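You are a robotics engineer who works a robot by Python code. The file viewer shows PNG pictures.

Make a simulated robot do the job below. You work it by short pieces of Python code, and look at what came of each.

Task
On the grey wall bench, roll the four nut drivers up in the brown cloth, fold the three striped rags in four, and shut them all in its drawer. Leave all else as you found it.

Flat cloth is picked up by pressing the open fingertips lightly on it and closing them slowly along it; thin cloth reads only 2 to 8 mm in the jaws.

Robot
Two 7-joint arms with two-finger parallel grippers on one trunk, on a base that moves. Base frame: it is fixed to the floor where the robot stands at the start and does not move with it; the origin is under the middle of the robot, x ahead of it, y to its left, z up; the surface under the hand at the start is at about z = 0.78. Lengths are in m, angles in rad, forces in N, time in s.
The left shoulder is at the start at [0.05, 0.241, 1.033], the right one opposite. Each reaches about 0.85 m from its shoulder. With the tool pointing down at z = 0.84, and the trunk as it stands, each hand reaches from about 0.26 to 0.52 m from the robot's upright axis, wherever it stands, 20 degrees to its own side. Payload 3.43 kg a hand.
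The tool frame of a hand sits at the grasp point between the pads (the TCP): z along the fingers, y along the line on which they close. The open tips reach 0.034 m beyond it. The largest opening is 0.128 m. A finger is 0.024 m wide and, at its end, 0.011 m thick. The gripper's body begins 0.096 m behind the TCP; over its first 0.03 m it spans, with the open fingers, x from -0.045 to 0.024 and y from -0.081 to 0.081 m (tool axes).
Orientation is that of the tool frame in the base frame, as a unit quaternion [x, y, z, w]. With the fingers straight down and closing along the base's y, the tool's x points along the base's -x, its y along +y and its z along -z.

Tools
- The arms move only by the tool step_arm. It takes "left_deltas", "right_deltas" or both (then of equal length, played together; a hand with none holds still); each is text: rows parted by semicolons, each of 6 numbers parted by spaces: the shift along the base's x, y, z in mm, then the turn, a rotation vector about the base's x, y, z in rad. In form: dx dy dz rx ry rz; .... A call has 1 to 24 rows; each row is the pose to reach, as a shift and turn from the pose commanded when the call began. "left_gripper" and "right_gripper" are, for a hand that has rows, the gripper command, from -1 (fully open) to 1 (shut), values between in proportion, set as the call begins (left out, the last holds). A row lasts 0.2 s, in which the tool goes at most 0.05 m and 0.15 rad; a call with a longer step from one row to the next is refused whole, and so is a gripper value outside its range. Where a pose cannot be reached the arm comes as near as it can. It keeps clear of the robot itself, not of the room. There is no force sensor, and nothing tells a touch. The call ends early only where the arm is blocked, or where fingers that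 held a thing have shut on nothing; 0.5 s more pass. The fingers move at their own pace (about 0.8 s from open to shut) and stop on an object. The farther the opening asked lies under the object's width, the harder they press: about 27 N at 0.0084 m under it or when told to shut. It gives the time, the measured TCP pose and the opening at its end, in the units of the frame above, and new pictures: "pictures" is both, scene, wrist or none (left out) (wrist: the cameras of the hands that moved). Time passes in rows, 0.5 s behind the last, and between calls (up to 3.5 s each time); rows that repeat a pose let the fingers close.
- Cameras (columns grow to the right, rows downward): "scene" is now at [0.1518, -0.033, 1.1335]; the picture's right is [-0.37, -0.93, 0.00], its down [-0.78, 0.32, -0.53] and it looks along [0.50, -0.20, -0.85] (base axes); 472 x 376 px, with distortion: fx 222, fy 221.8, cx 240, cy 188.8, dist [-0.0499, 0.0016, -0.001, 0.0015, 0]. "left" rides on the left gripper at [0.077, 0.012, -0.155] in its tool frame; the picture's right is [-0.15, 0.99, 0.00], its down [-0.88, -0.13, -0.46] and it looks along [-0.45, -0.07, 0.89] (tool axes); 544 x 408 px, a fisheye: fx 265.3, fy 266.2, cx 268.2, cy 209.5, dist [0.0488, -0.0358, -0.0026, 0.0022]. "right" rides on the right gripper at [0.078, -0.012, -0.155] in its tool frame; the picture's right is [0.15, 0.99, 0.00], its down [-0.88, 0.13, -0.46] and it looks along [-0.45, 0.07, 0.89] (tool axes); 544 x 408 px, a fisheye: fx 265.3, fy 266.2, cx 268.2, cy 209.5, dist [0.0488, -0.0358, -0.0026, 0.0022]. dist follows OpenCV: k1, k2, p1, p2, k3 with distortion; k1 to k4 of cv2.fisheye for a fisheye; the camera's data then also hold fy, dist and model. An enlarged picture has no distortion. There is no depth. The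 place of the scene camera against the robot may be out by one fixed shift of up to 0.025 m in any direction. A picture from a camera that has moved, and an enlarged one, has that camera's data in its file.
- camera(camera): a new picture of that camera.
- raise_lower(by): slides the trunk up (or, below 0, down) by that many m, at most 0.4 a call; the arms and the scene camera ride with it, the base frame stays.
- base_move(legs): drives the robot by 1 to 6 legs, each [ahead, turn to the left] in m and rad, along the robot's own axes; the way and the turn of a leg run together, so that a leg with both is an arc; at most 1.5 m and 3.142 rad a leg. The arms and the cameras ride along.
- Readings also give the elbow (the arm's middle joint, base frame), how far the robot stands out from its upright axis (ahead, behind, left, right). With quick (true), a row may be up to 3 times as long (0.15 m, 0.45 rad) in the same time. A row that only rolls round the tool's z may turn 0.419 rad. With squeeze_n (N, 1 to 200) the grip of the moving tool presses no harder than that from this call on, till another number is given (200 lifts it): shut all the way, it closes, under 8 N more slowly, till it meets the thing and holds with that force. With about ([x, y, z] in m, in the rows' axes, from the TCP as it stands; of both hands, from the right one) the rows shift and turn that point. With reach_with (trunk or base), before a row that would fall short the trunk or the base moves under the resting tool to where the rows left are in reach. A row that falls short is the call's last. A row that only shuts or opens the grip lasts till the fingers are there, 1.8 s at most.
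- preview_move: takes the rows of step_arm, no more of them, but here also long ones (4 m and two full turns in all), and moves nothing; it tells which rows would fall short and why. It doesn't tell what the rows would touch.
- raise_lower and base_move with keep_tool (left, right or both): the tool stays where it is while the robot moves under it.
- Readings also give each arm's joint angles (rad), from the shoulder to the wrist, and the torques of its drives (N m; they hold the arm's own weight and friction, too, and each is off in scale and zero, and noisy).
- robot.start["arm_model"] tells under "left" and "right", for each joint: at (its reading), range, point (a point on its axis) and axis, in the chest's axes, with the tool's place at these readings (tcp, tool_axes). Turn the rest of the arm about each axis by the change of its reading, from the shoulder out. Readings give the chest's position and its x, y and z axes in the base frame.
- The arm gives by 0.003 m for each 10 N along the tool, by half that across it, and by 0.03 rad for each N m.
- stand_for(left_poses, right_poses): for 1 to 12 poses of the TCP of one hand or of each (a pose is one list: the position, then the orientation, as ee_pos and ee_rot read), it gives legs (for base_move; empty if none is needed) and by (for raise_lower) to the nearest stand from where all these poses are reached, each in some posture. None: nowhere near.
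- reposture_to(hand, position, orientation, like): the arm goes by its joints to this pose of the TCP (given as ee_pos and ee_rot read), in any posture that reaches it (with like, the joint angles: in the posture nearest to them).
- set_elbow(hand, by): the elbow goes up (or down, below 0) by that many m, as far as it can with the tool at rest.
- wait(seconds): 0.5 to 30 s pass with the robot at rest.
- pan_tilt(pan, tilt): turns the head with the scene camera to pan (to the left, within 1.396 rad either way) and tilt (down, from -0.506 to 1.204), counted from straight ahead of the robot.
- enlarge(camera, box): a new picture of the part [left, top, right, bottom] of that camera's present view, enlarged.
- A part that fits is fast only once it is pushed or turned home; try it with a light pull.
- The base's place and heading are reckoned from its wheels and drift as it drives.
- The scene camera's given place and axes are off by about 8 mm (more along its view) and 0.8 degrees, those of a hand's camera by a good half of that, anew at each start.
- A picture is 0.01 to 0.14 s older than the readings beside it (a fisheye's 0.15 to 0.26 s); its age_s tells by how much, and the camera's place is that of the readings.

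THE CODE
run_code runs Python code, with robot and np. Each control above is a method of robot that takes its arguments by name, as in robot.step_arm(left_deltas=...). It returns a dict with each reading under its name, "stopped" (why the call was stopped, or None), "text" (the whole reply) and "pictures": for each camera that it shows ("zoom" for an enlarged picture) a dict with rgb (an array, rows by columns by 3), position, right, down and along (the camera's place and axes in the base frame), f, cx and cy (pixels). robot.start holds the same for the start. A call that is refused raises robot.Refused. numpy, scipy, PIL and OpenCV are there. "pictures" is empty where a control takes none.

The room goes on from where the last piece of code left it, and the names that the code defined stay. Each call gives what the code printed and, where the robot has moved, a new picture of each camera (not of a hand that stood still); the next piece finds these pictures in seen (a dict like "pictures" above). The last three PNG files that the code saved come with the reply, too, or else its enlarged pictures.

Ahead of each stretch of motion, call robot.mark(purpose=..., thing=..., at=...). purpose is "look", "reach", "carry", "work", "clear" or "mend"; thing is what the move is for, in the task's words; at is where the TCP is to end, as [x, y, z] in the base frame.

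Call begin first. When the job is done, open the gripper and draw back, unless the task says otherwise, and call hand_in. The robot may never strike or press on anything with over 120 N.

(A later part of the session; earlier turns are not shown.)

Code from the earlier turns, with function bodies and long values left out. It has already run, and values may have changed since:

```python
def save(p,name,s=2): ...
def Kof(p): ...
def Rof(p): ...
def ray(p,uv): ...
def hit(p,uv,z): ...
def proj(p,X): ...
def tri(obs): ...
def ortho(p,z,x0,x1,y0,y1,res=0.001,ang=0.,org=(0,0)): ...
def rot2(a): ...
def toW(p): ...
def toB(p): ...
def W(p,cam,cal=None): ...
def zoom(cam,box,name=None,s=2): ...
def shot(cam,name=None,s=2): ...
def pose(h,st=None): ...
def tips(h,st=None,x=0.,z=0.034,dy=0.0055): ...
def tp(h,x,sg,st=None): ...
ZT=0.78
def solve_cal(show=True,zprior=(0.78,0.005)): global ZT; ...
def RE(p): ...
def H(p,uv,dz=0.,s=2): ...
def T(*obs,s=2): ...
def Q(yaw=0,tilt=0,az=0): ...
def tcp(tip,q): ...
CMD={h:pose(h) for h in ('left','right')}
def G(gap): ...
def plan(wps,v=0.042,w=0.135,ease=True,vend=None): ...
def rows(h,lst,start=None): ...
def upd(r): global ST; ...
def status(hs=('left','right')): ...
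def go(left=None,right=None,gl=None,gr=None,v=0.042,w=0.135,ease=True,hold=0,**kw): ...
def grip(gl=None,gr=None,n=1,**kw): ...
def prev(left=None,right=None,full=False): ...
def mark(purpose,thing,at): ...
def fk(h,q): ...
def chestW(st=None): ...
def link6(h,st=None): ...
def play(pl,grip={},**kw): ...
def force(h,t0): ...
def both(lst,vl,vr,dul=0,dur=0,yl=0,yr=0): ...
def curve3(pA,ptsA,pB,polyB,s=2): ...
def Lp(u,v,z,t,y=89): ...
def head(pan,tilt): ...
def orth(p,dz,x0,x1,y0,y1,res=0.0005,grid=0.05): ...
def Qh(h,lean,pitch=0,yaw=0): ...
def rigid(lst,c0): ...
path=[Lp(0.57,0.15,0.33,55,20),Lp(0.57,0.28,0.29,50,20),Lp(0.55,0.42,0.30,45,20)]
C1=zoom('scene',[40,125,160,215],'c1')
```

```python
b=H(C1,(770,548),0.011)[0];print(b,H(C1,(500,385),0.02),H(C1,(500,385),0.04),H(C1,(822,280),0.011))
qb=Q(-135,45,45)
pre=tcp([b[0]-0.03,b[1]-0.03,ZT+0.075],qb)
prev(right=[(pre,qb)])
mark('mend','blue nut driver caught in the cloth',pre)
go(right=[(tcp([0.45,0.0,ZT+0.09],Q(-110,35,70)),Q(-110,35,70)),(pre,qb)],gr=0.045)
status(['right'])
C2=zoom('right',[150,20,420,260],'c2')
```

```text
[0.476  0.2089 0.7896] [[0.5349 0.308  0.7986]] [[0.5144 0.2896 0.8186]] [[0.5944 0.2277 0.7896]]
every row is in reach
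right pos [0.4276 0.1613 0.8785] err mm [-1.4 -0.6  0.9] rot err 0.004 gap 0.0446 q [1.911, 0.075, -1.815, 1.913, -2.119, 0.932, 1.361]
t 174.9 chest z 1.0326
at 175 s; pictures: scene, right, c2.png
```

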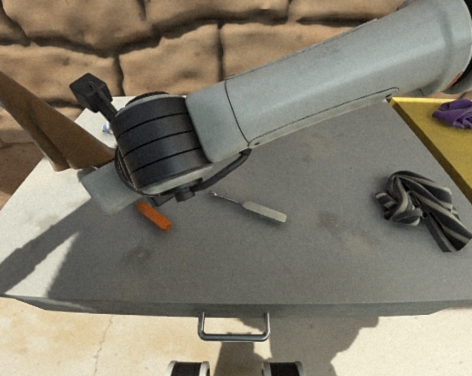

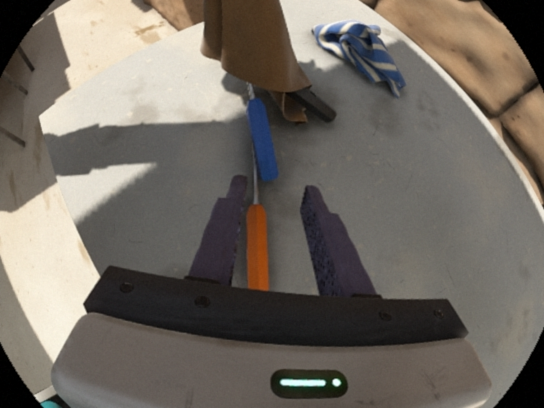

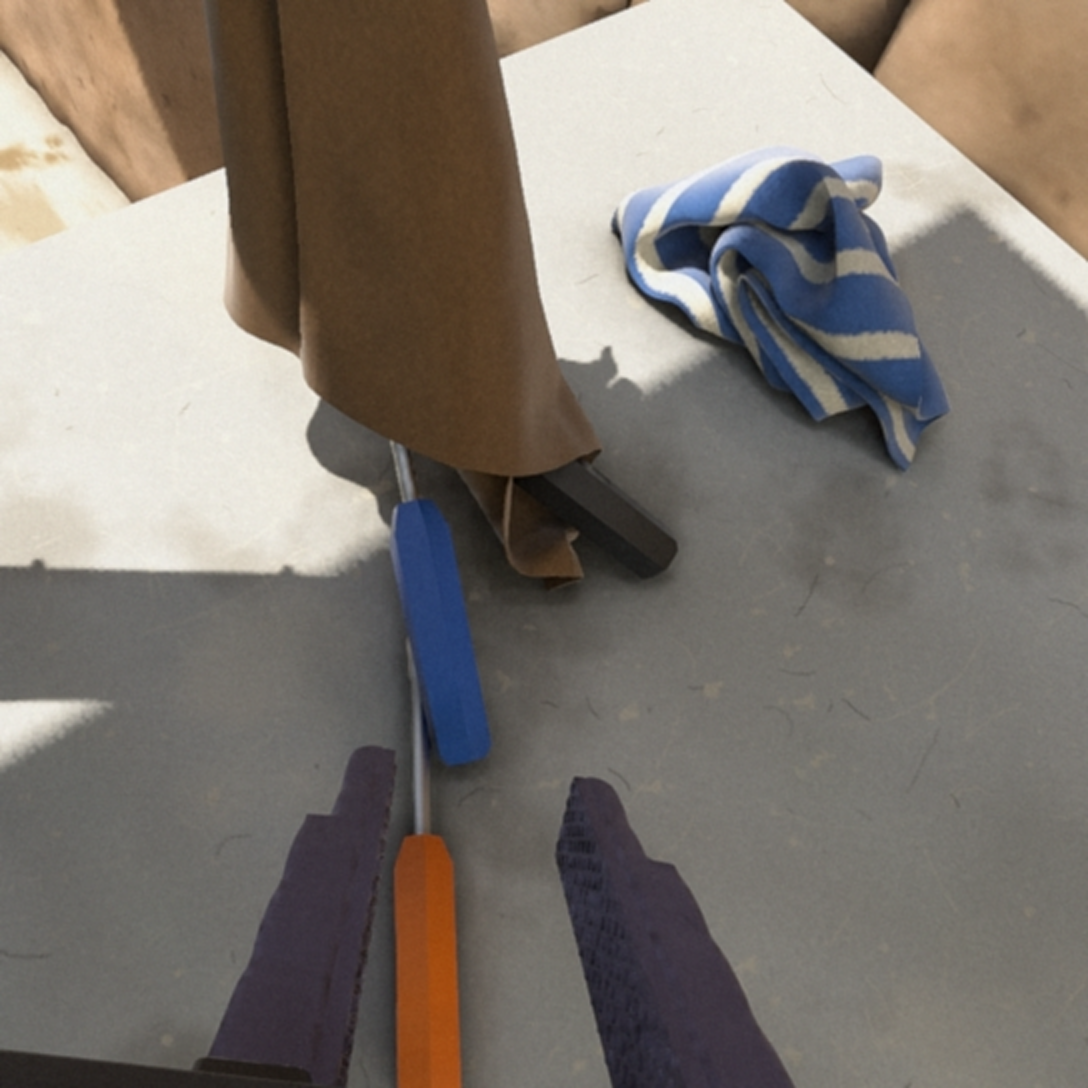

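```python
bb=T((C1,(772,548)),(C2,(466,752)));bn=T((C1,(497,383)),(C2,(410,502)));print(bb,bn,T((C1,(824,280)),(C2,(660,558))))
bb=bb[0];bn=bn[0];ax=(bn-bb)/np.linalg.norm(bn-bb);az=np.degrees(np.arctan2(ax[1],ax[0]));print(ax,az)
gp=bb+ax*0.05
qb=Q(-180+az,45,az); g=tcp(gp+[0,0,-0.002],qb)
prev(right=[(g,qb)])
go(right=[(g+[-0.008,-0.015,0.03],qb),(g,qb)],v=[0.035,0.015],gr=0.04)
grip(gr=0,squeeze_n=200);status(['right'])
C3=zoom('right',[150,20,420,260],'c3')
go(right=[(g-ax*0.03+[0,0,0.012],qb),(g-ax*0.09+[0,0,0.034],qb)],v=0.015)
status()
C2=zoom('right',[150,20,420,260],'c2')
```

```text
(array([0.48  , 0.2115, 0.7846]), [0.00012388129498238935, 0.00012388129498244274]) (array([0.5055, 0.2817, 0.8282]), [0.0002794002376560192, 0.0002794002376559447]) (array([0.6016, 0.232 , 0.7828]), [0.0006950787344991452, 0.0006950787344991788])
[0.2944 0.8122 0.5036] 70.0759926804604
every row is in reach
right pos [0.4856 0.2284 0.833 ] err mm [-0.9 -1.1  1.2] rot err 0.004 gap 0.0216 q [1.714, -0.026, -1.852, 1.405, -1.59, 0.55, 0.298]
t 177.6 chest z 1.0324
left pos [0.5252 0.4196 1.1019] err mm [-0.8 -0.4 -0.7] rot err 0.006 gap 0.0022 q [2.194, 1.272, -1.536, 1.724, -1.634, 1.456, -2.337]
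right pos [0.4601 0.1594 0.8321] err mm [ 0.1  3.  11.6] rot err 0.026 gap 0.0216 q [1.772, 0.202, -1.913, 1.724, -1.784, 0.48, 0.49]
t 180.0 chest z 1.0325
at 180 s; pictures: scene, right, c3.png, c2.png
```

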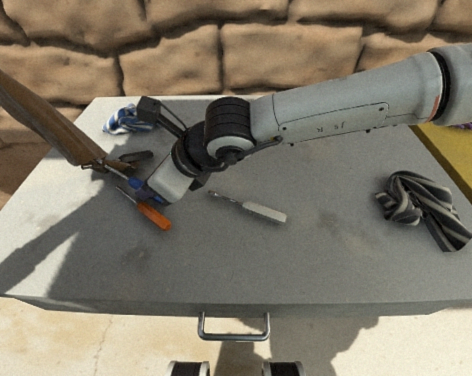

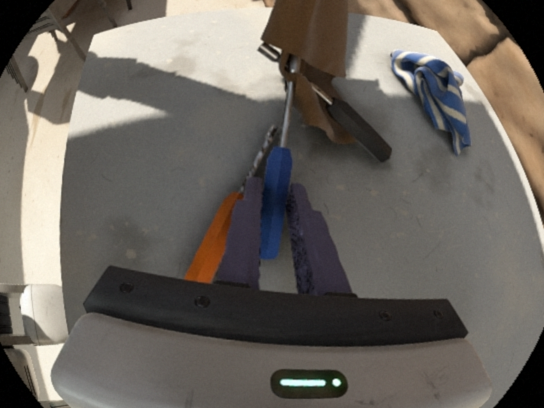

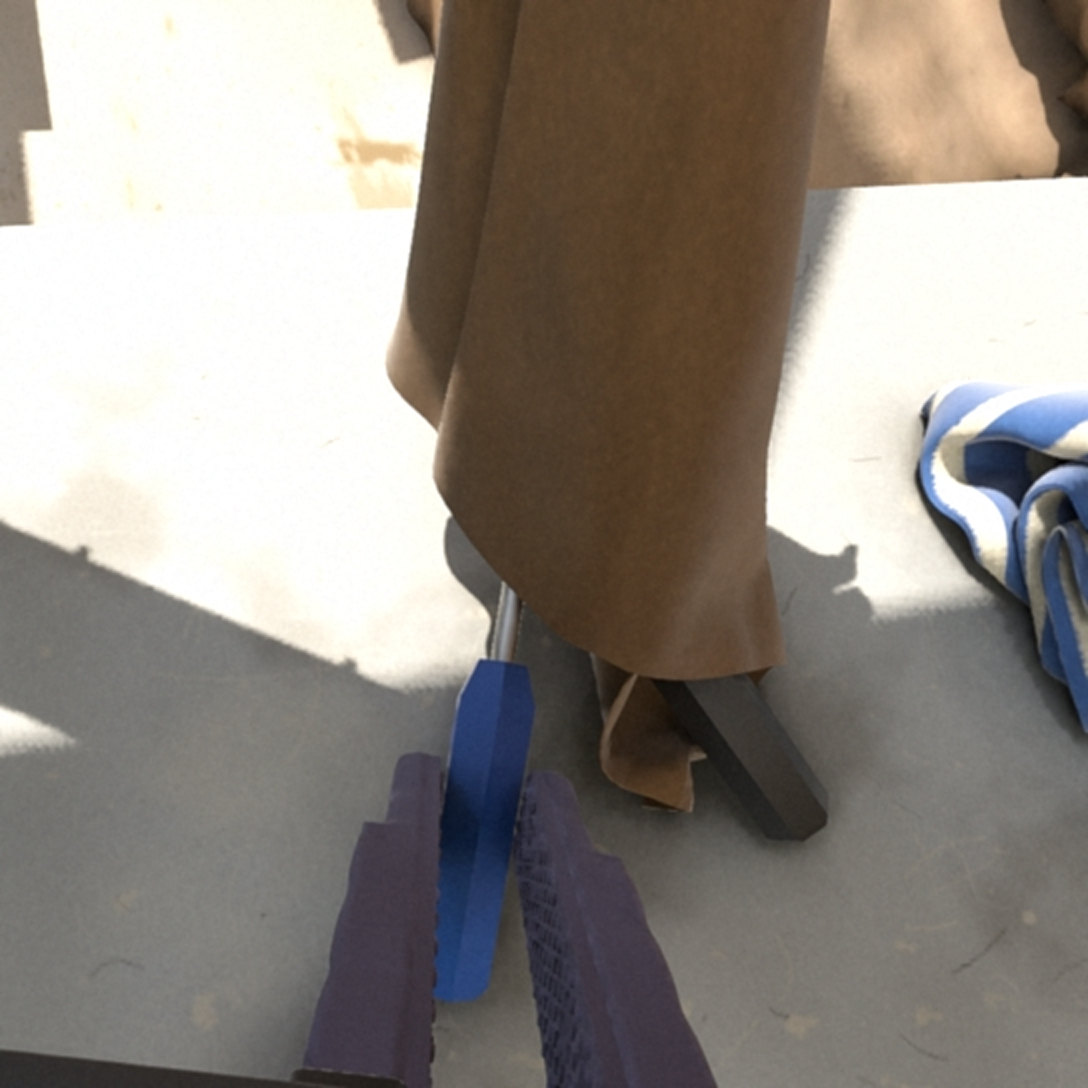

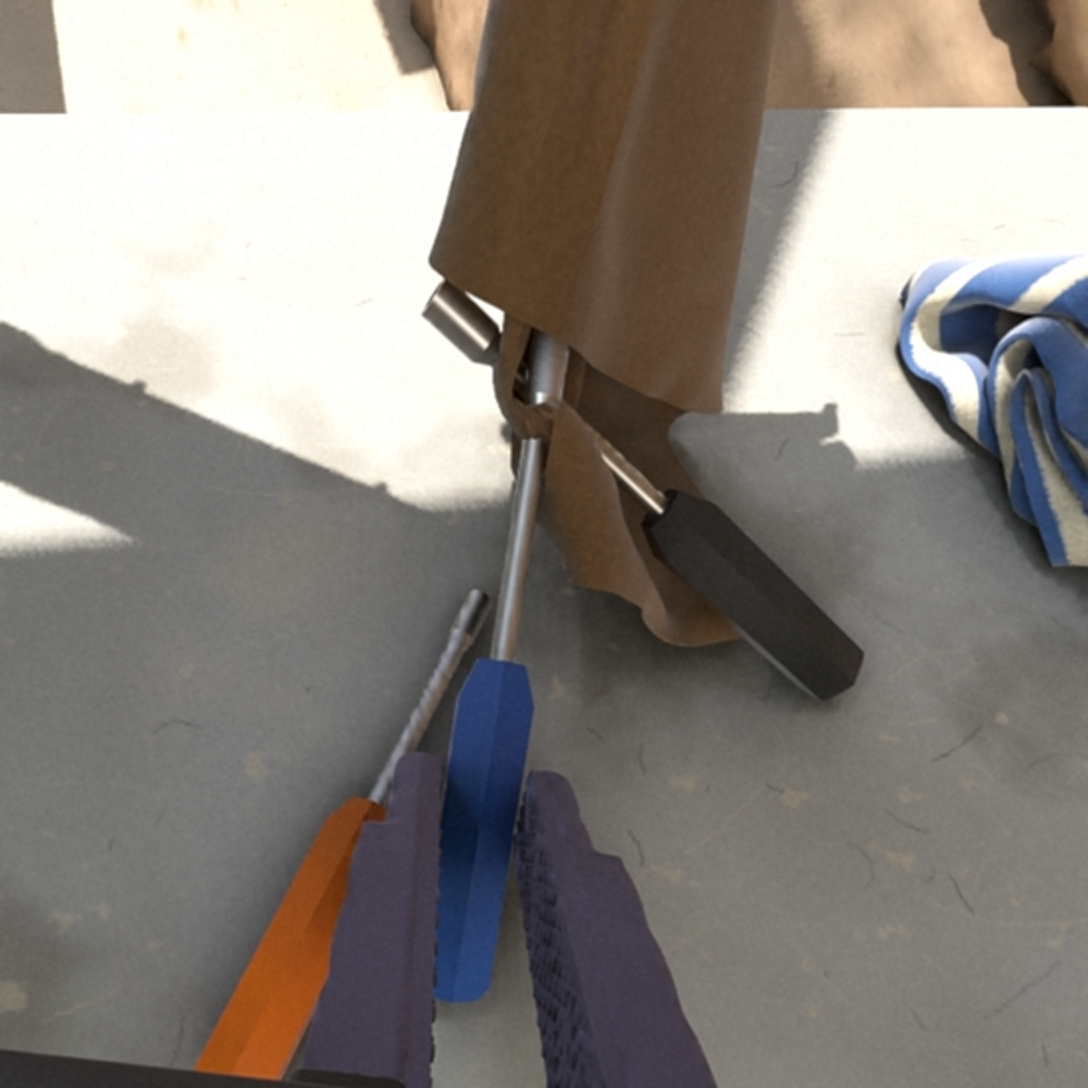

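```python
p,q=CMD['right']
go(right=[(p+[0.001,0.004,0.018],q)],v=0.012)
status()
C2=zoom('right',[245,20,335,110],'c2')
C1=zoom('scene',[65,140,135,190],'c1')
```

```text
left pos [0.526  0.42   1.1031] err mm [0.  0.  0.5] rot err 0.006 gap 0.0022 q [2.196, 1.271, -1.536, 1.723, -1.634, 1.457, -2.337]
right pos [0.4601 0.1593 0.8393] err mm [-1.  -1.1  0.8] rot err 0.002 gap 0.0216 q [1.791, 0.197, -1.897, 1.721, -1.738, 0.518, 0.475]
t 183.6 chest z 1.0323
at 185 s; pictures: scene, right, c2.png, c1.png
```

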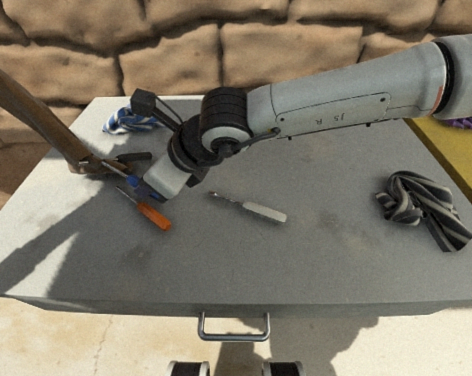

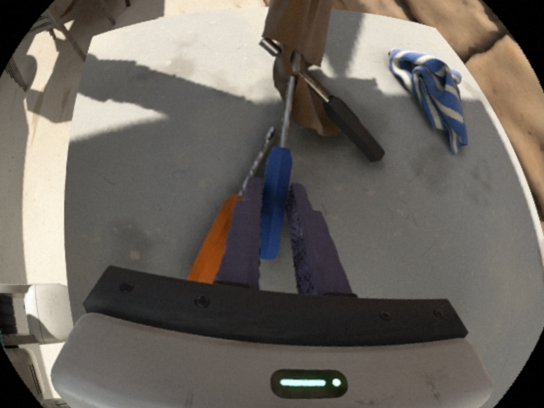

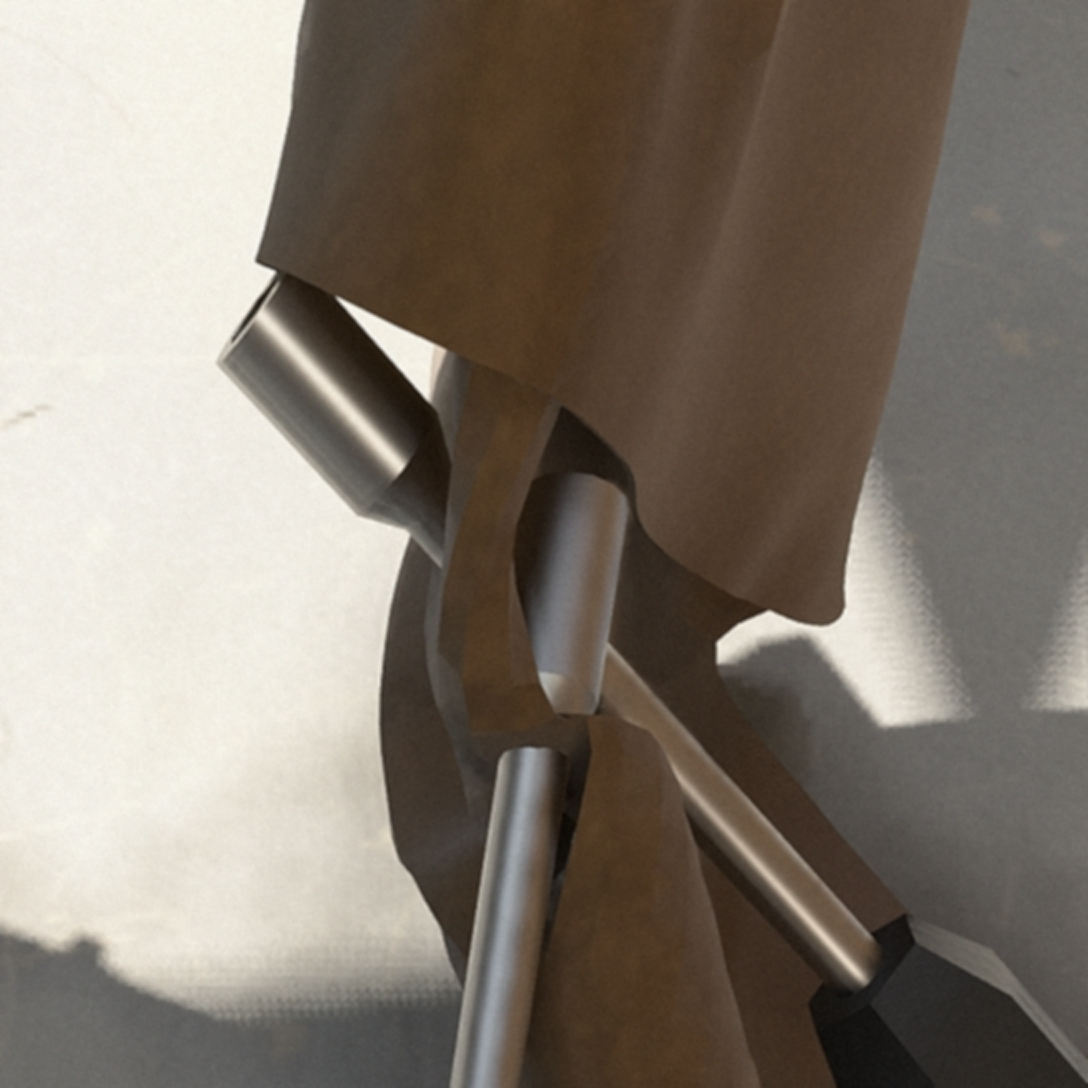

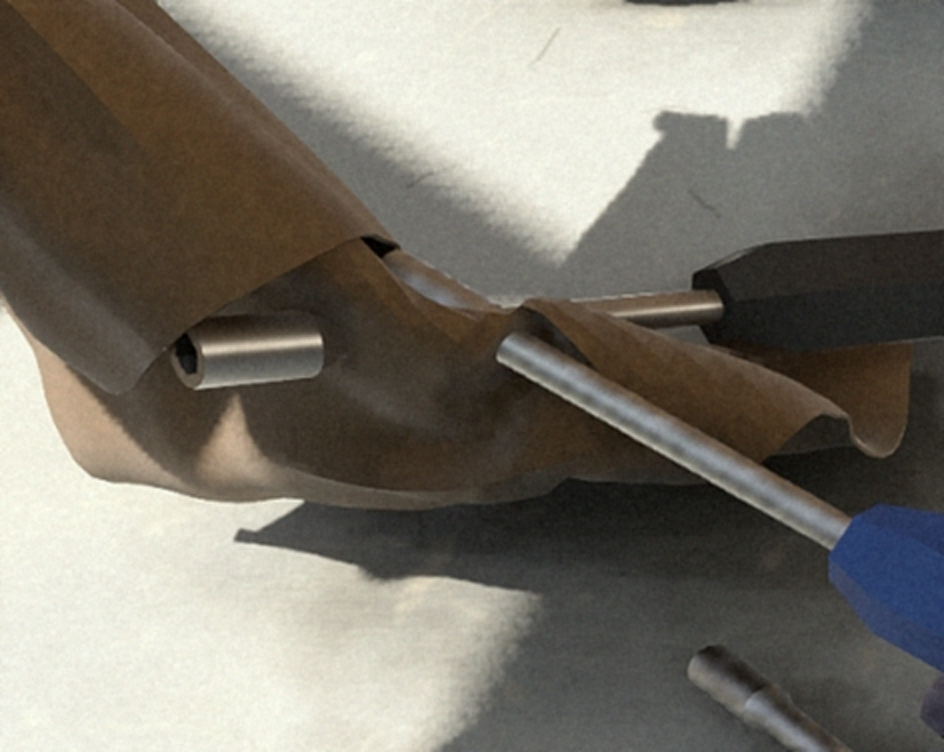

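```python
d=-np.array([0.3,0.95,0]);p,q=CMD['right']
mark('mend','draw the blue nut driver out of the cloth',p+d*0.08)
go(right=[(p+d*0.04+[0,0,0.002],q)],v=0.012)
status()
C2=zoom('right',[225,10,355,130],'c2')
```

```text
left pos [0.5259 0.4192 1.1017] err mm [-0.  -0.8 -0.9] rot err 0.006 gap 0.0022 q [2.194, 1.272, -1.536, 1.726, -1.632, 1.456, -2.337]
right pos [0.4488 0.1223 0.8425] err mm [-0.3 -0.1  2. ] rot err 0.013 gap 0.0216 q [1.817, 0.319, -1.922, 1.857, -1.792, 0.497, 0.511]
t 185.8 chest z 1.0327
at 186 s; pictures: scene, right, c2.png
```

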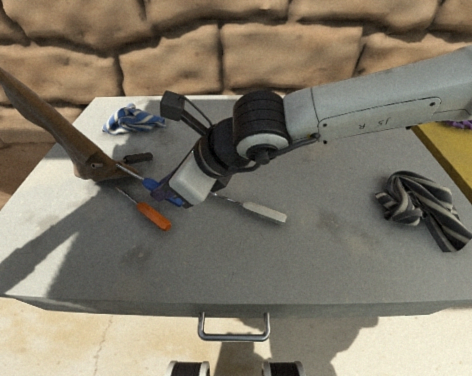

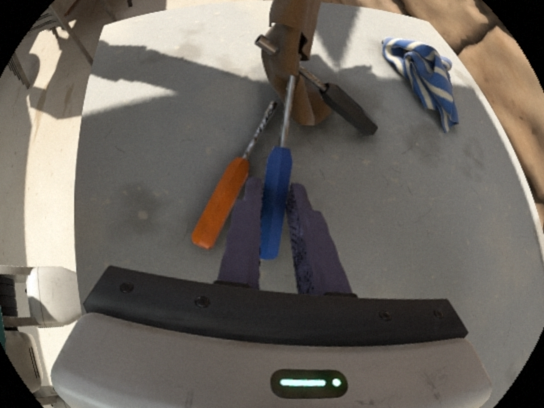

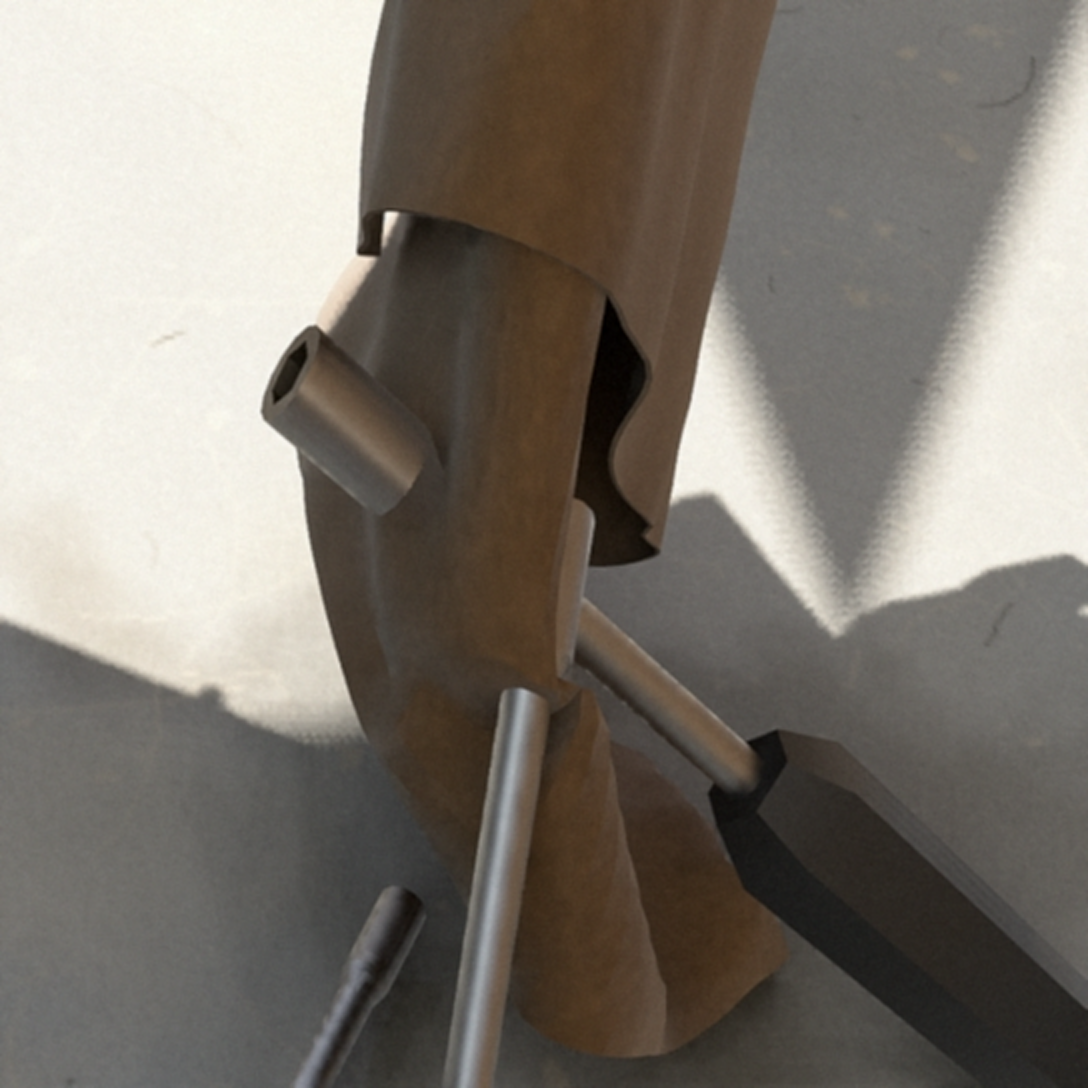

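```python
p,q=CMD['right']
go(right=[(p+d*0.025,q)],v=0.01)
status()
C2=zoom('right',[225,10,355,130],'c2')
C3=zoom('left',[200,80,340,220],'c3',1)
```

```text
left pos [0.5259 0.4192 1.1015] err mm [-0.  -0.8 -1.1] rot err 0.006 gap 0.0022 q [2.194, 1.272, -1.536, 1.724, -1.63, 1.456, -2.337]
right pos [0.441  0.0987 0.8418] err mm [-0.5  0.   1.3] rot err 0.008 gap 0.0216 q [1.824, 0.398, -1.93, 1.932, -1.81, 0.501, 0.508]
t 189.2 chest z 1.0327
at 190 s; pictures: scene, right, c2.png, c3.png
```

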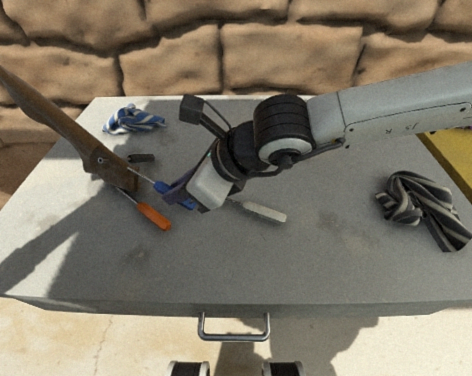

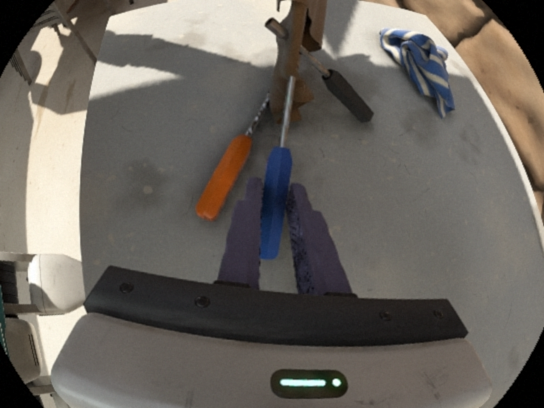

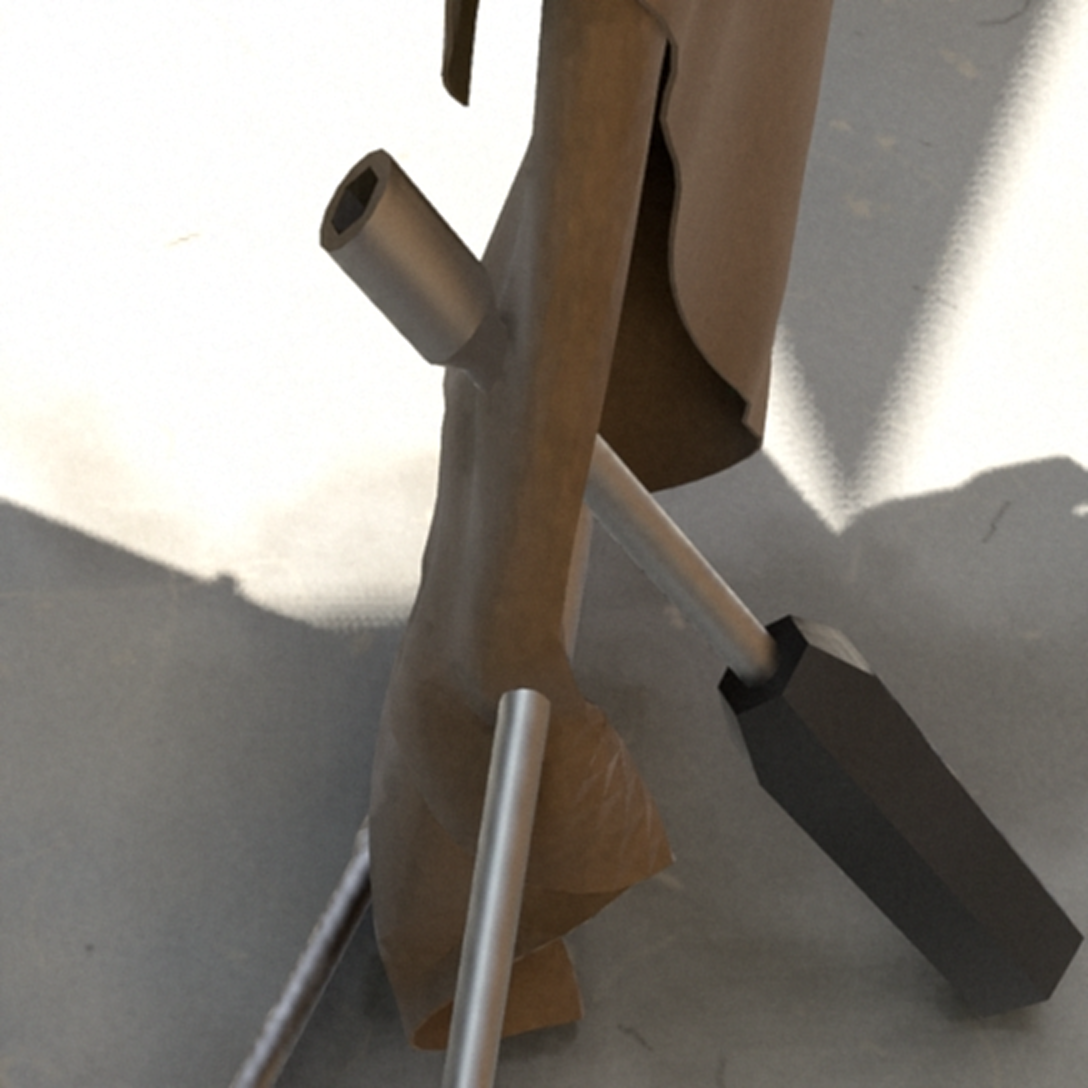

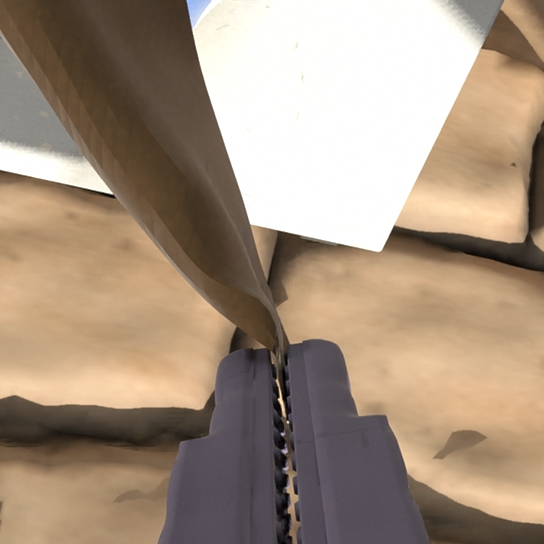

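```python
p,q=CMD['right']
go(right=[(p+d*0.035,q)],v=0.012)
status()
C2=zoom('right',[225,10,355,130],'c2')
C3=zoom('left',[200,80,340,220],'c3',1)
```

```text
left pos [0.5258 0.4195 1.1017] err mm [-0.2 -0.5 -0.9] rot err 0.007 gap 0.0022 q [2.196, 1.272, -1.536, 1.724, -1.63, 1.456, -2.339]
right pos [0.4299 0.0653 0.8408] err mm [-1.2 -0.1  0.3] rot err 0.006 gap 0.0216 q [1.852, 0.506, -1.963, 2.033, -1.822, 0.489, 0.494]
t 193.2 chest z 1.0322
at 194 s; pictures: scene, right, c2.png, c3.png
```

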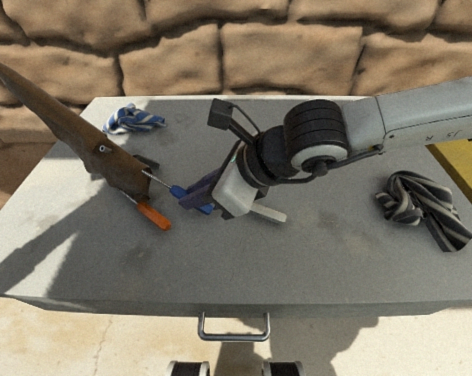

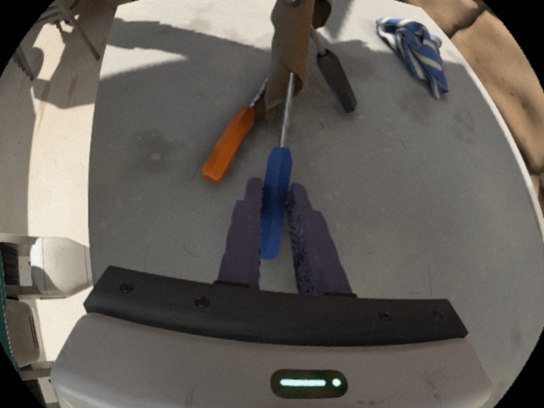

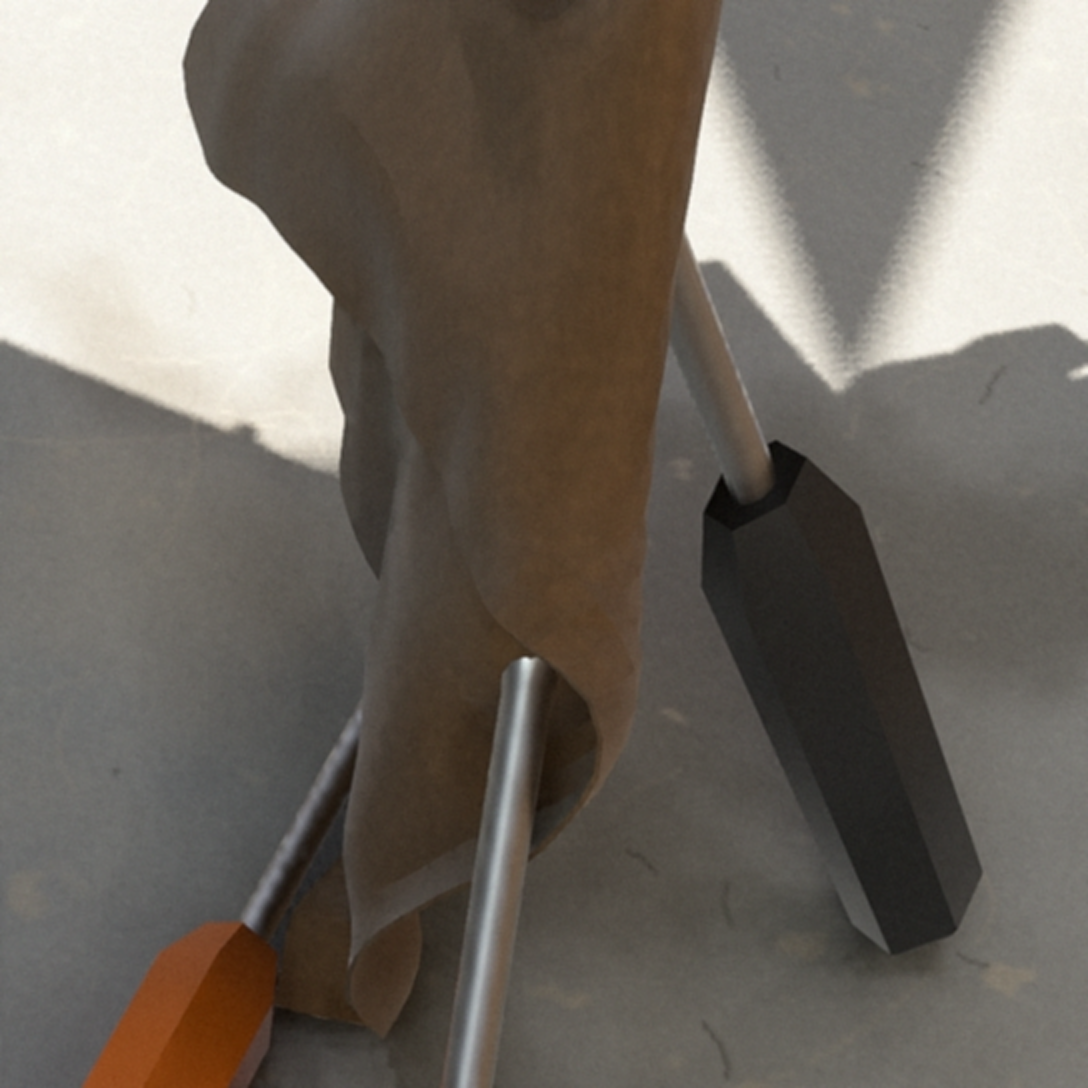

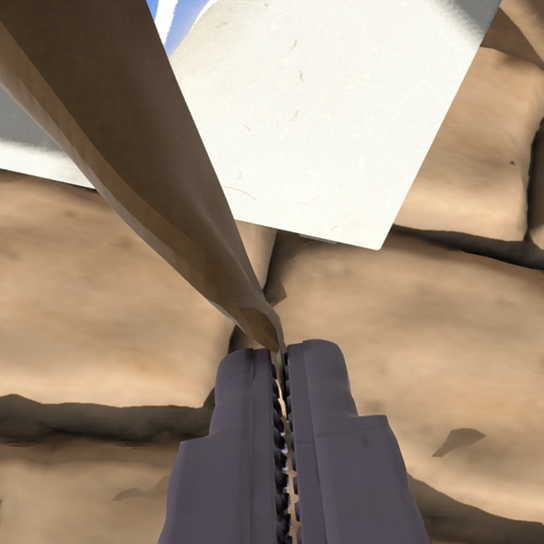

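```python
p,q=CMD['right']
go(right=[(p+d*0.08+[0,0,0.01],q)],v=0.015)
status()
C2=zoom('right',[205,0,375,160],'c2')
```

```text
left pos [0.5253 0.4171 1.1005] err mm [-0.7 -2.9 -2.1] rot err 0.015 gap 0.0022 q [2.194, 1.272, -1.536, 1.726, -1.623, 1.456, -2.339]
right pos [ 0.407  -0.0091  0.8537] err mm [-0.1  1.4  3.2] rot err 0.015 gap 0.0216 q [1.925, 0.785, -2.018, 2.218, -1.7, 0.485, 0.293]
t 199.7 chest z 1.0324
at 200 s; pictures: scene, right, c2.png
```

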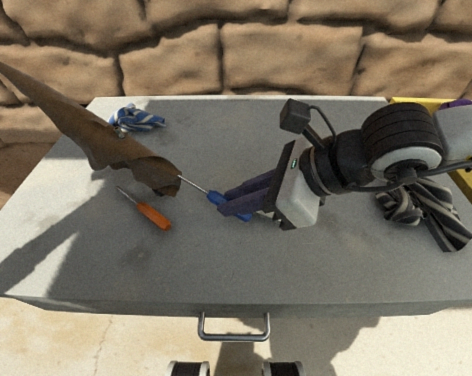

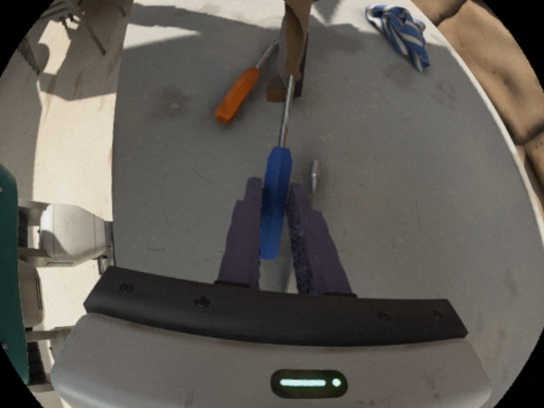

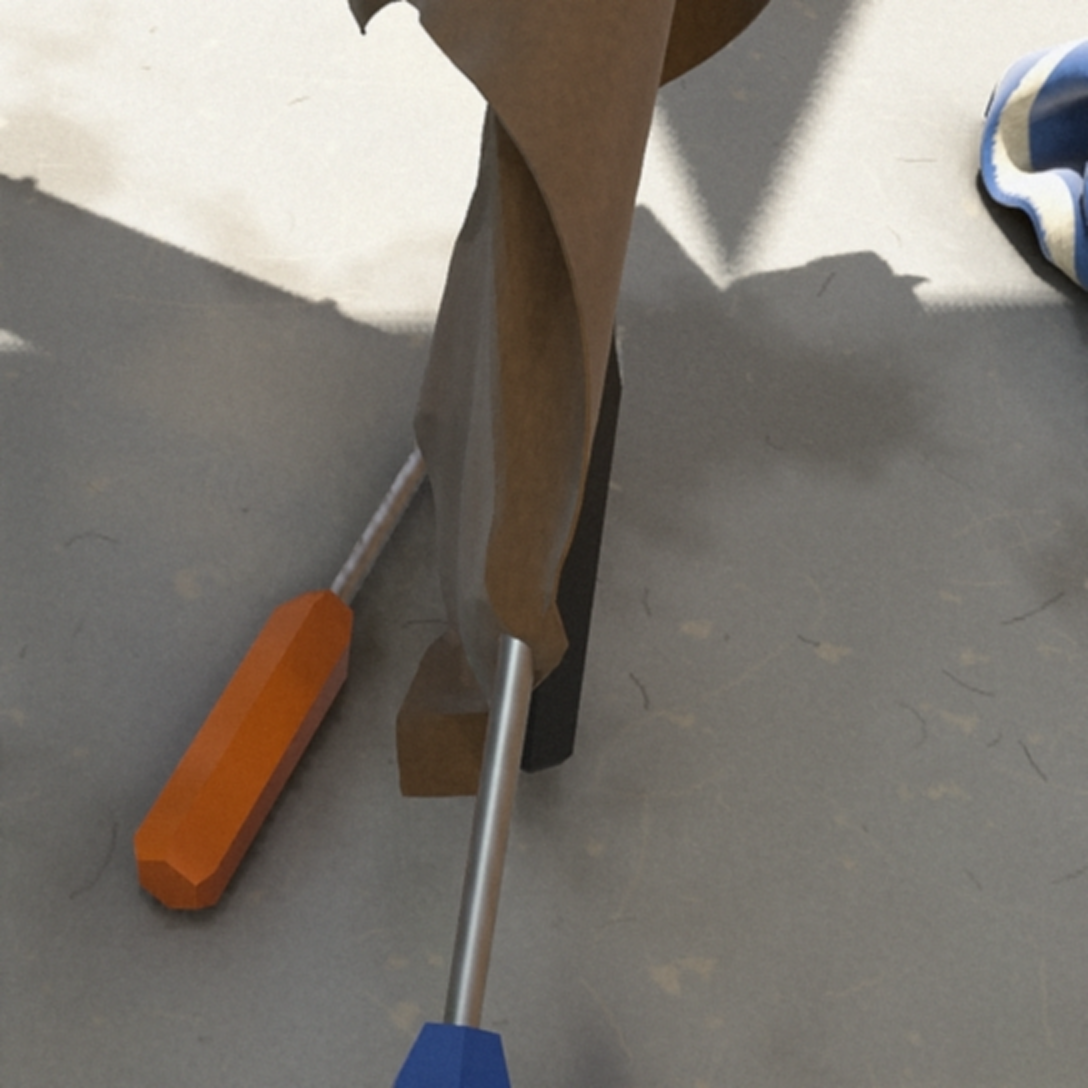

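```python
p,q=CMD['right']
go(right=[(p+d*0.018,q)],v=0.009)
status()
C2=zoom('right',[245,20,335,110],'c2')
C1=zoom('scene',[80,130,210,230],'c1')
```

```text
left pos [0.5252 0.4163 1.1002] err mm [-0.8 -3.7 -2.4] rot err 0.015 gap 0.0022 q [2.192, 1.272, -1.536, 1.726, -1.62, 1.456, -2.339]
right pos [ 0.4016 -0.0252  0.8534] err mm [-0.1  2.5  2.9] rot err 0.018 gap 0.0216 q [1.93, 0.852, -2.03, 2.251, -1.67, 0.49, 0.23]
t 202.9 chest z 1.0324
at 204 s; pictures: scene, right, c2.png, c1.png
```

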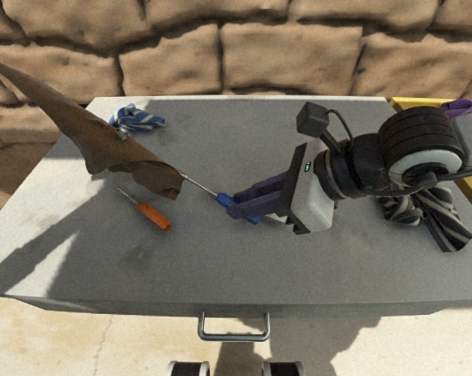

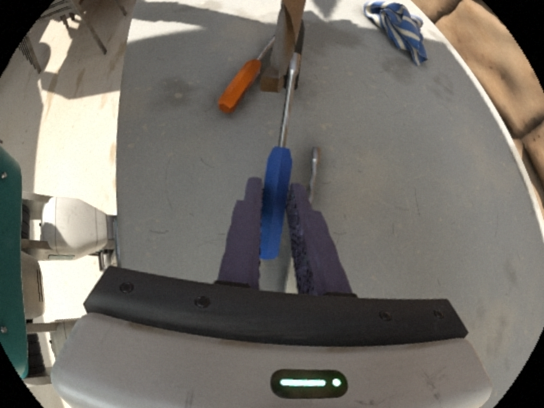

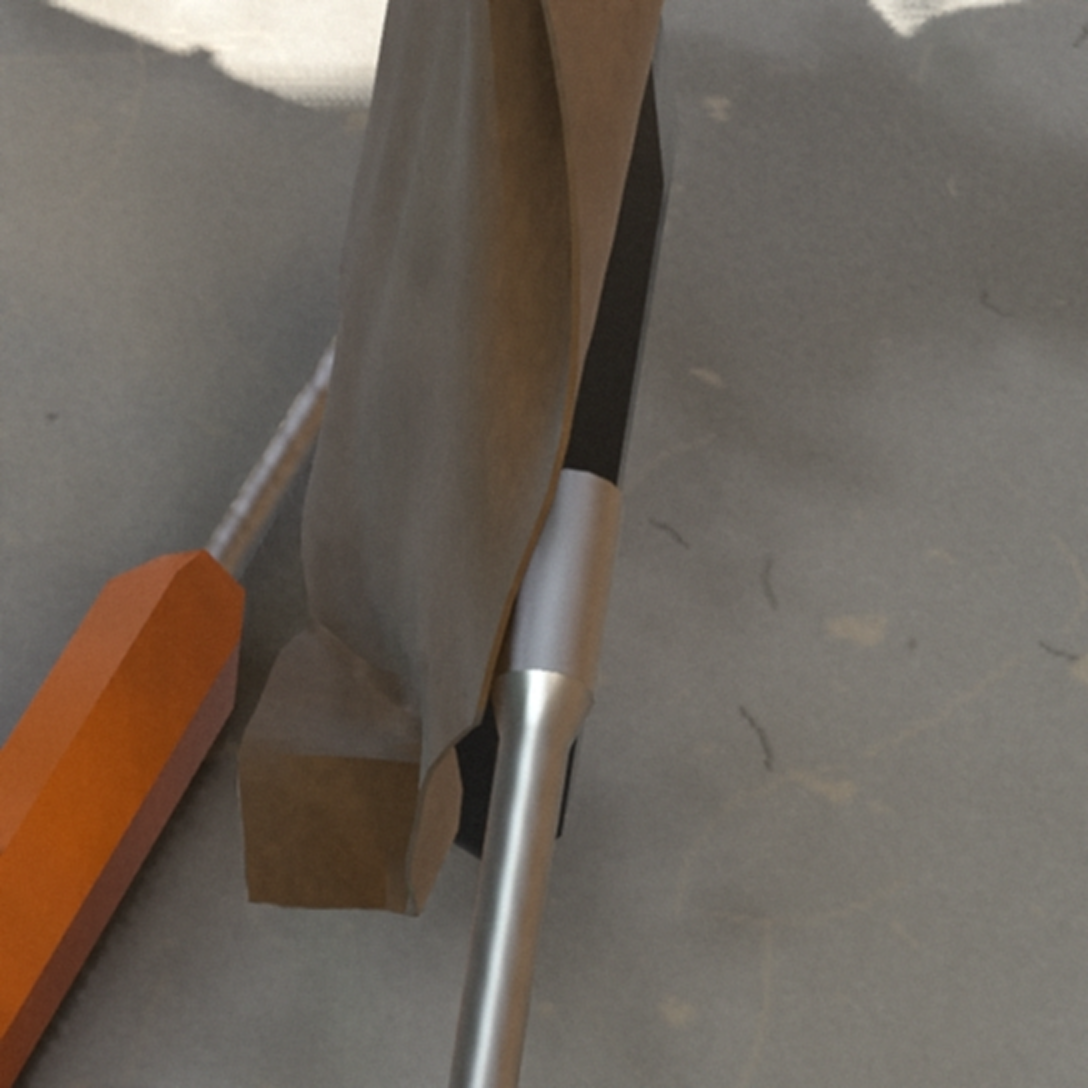

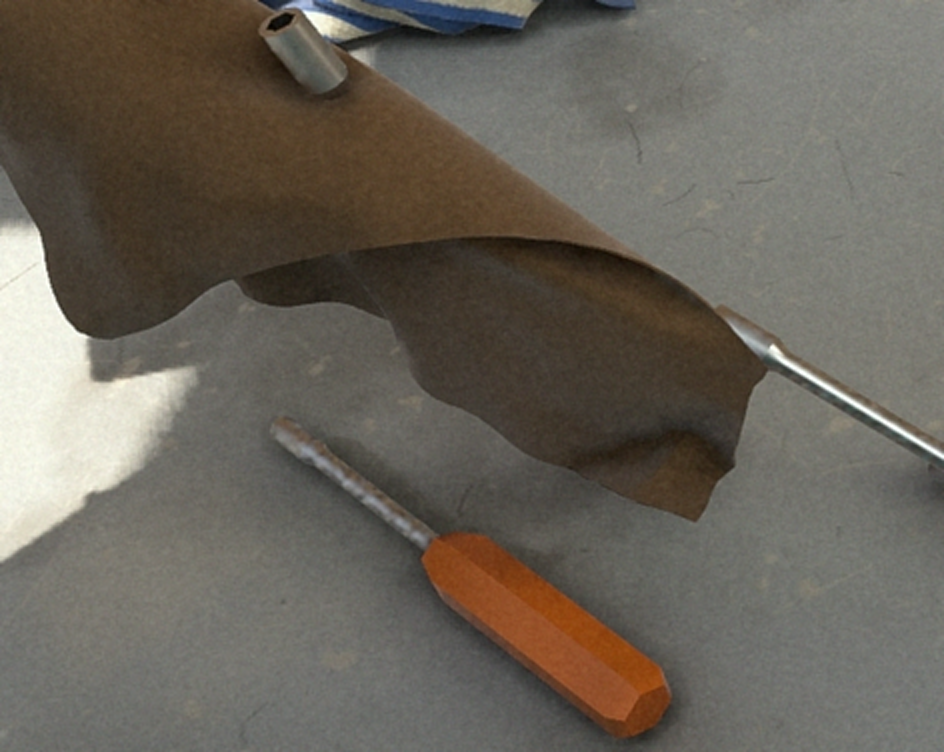

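```python
p,q=CMD['right']
go(right=[(p+d*0.02+[0.012,-0.004,0.006],q)],v=0.009)
status()
C2=zoom('right',[245,20,335,110],'c2')
C1=zoom('scene',[80,130,210,230],'c1')
```

```text
left pos [0.5257 0.4202 1.1025] err mm [-0.2  0.2 -0.1] rot err 0.006 gap 0.0022 q [2.196, 1.274, -1.536, 1.726, -1.635, 1.456, -2.337]
right pos [ 0.4073 -0.052   0.8573] err mm [-0.4 -1.3  0.8] rot err 0.002 gap 0.0216 q [1.943, 0.937, -2.023, 2.241, -1.52, 0.536, 0.042]
t 207.1 chest z 1.0324
at 208 s; pictures: scene, right, left, c2.png, c1.png
```

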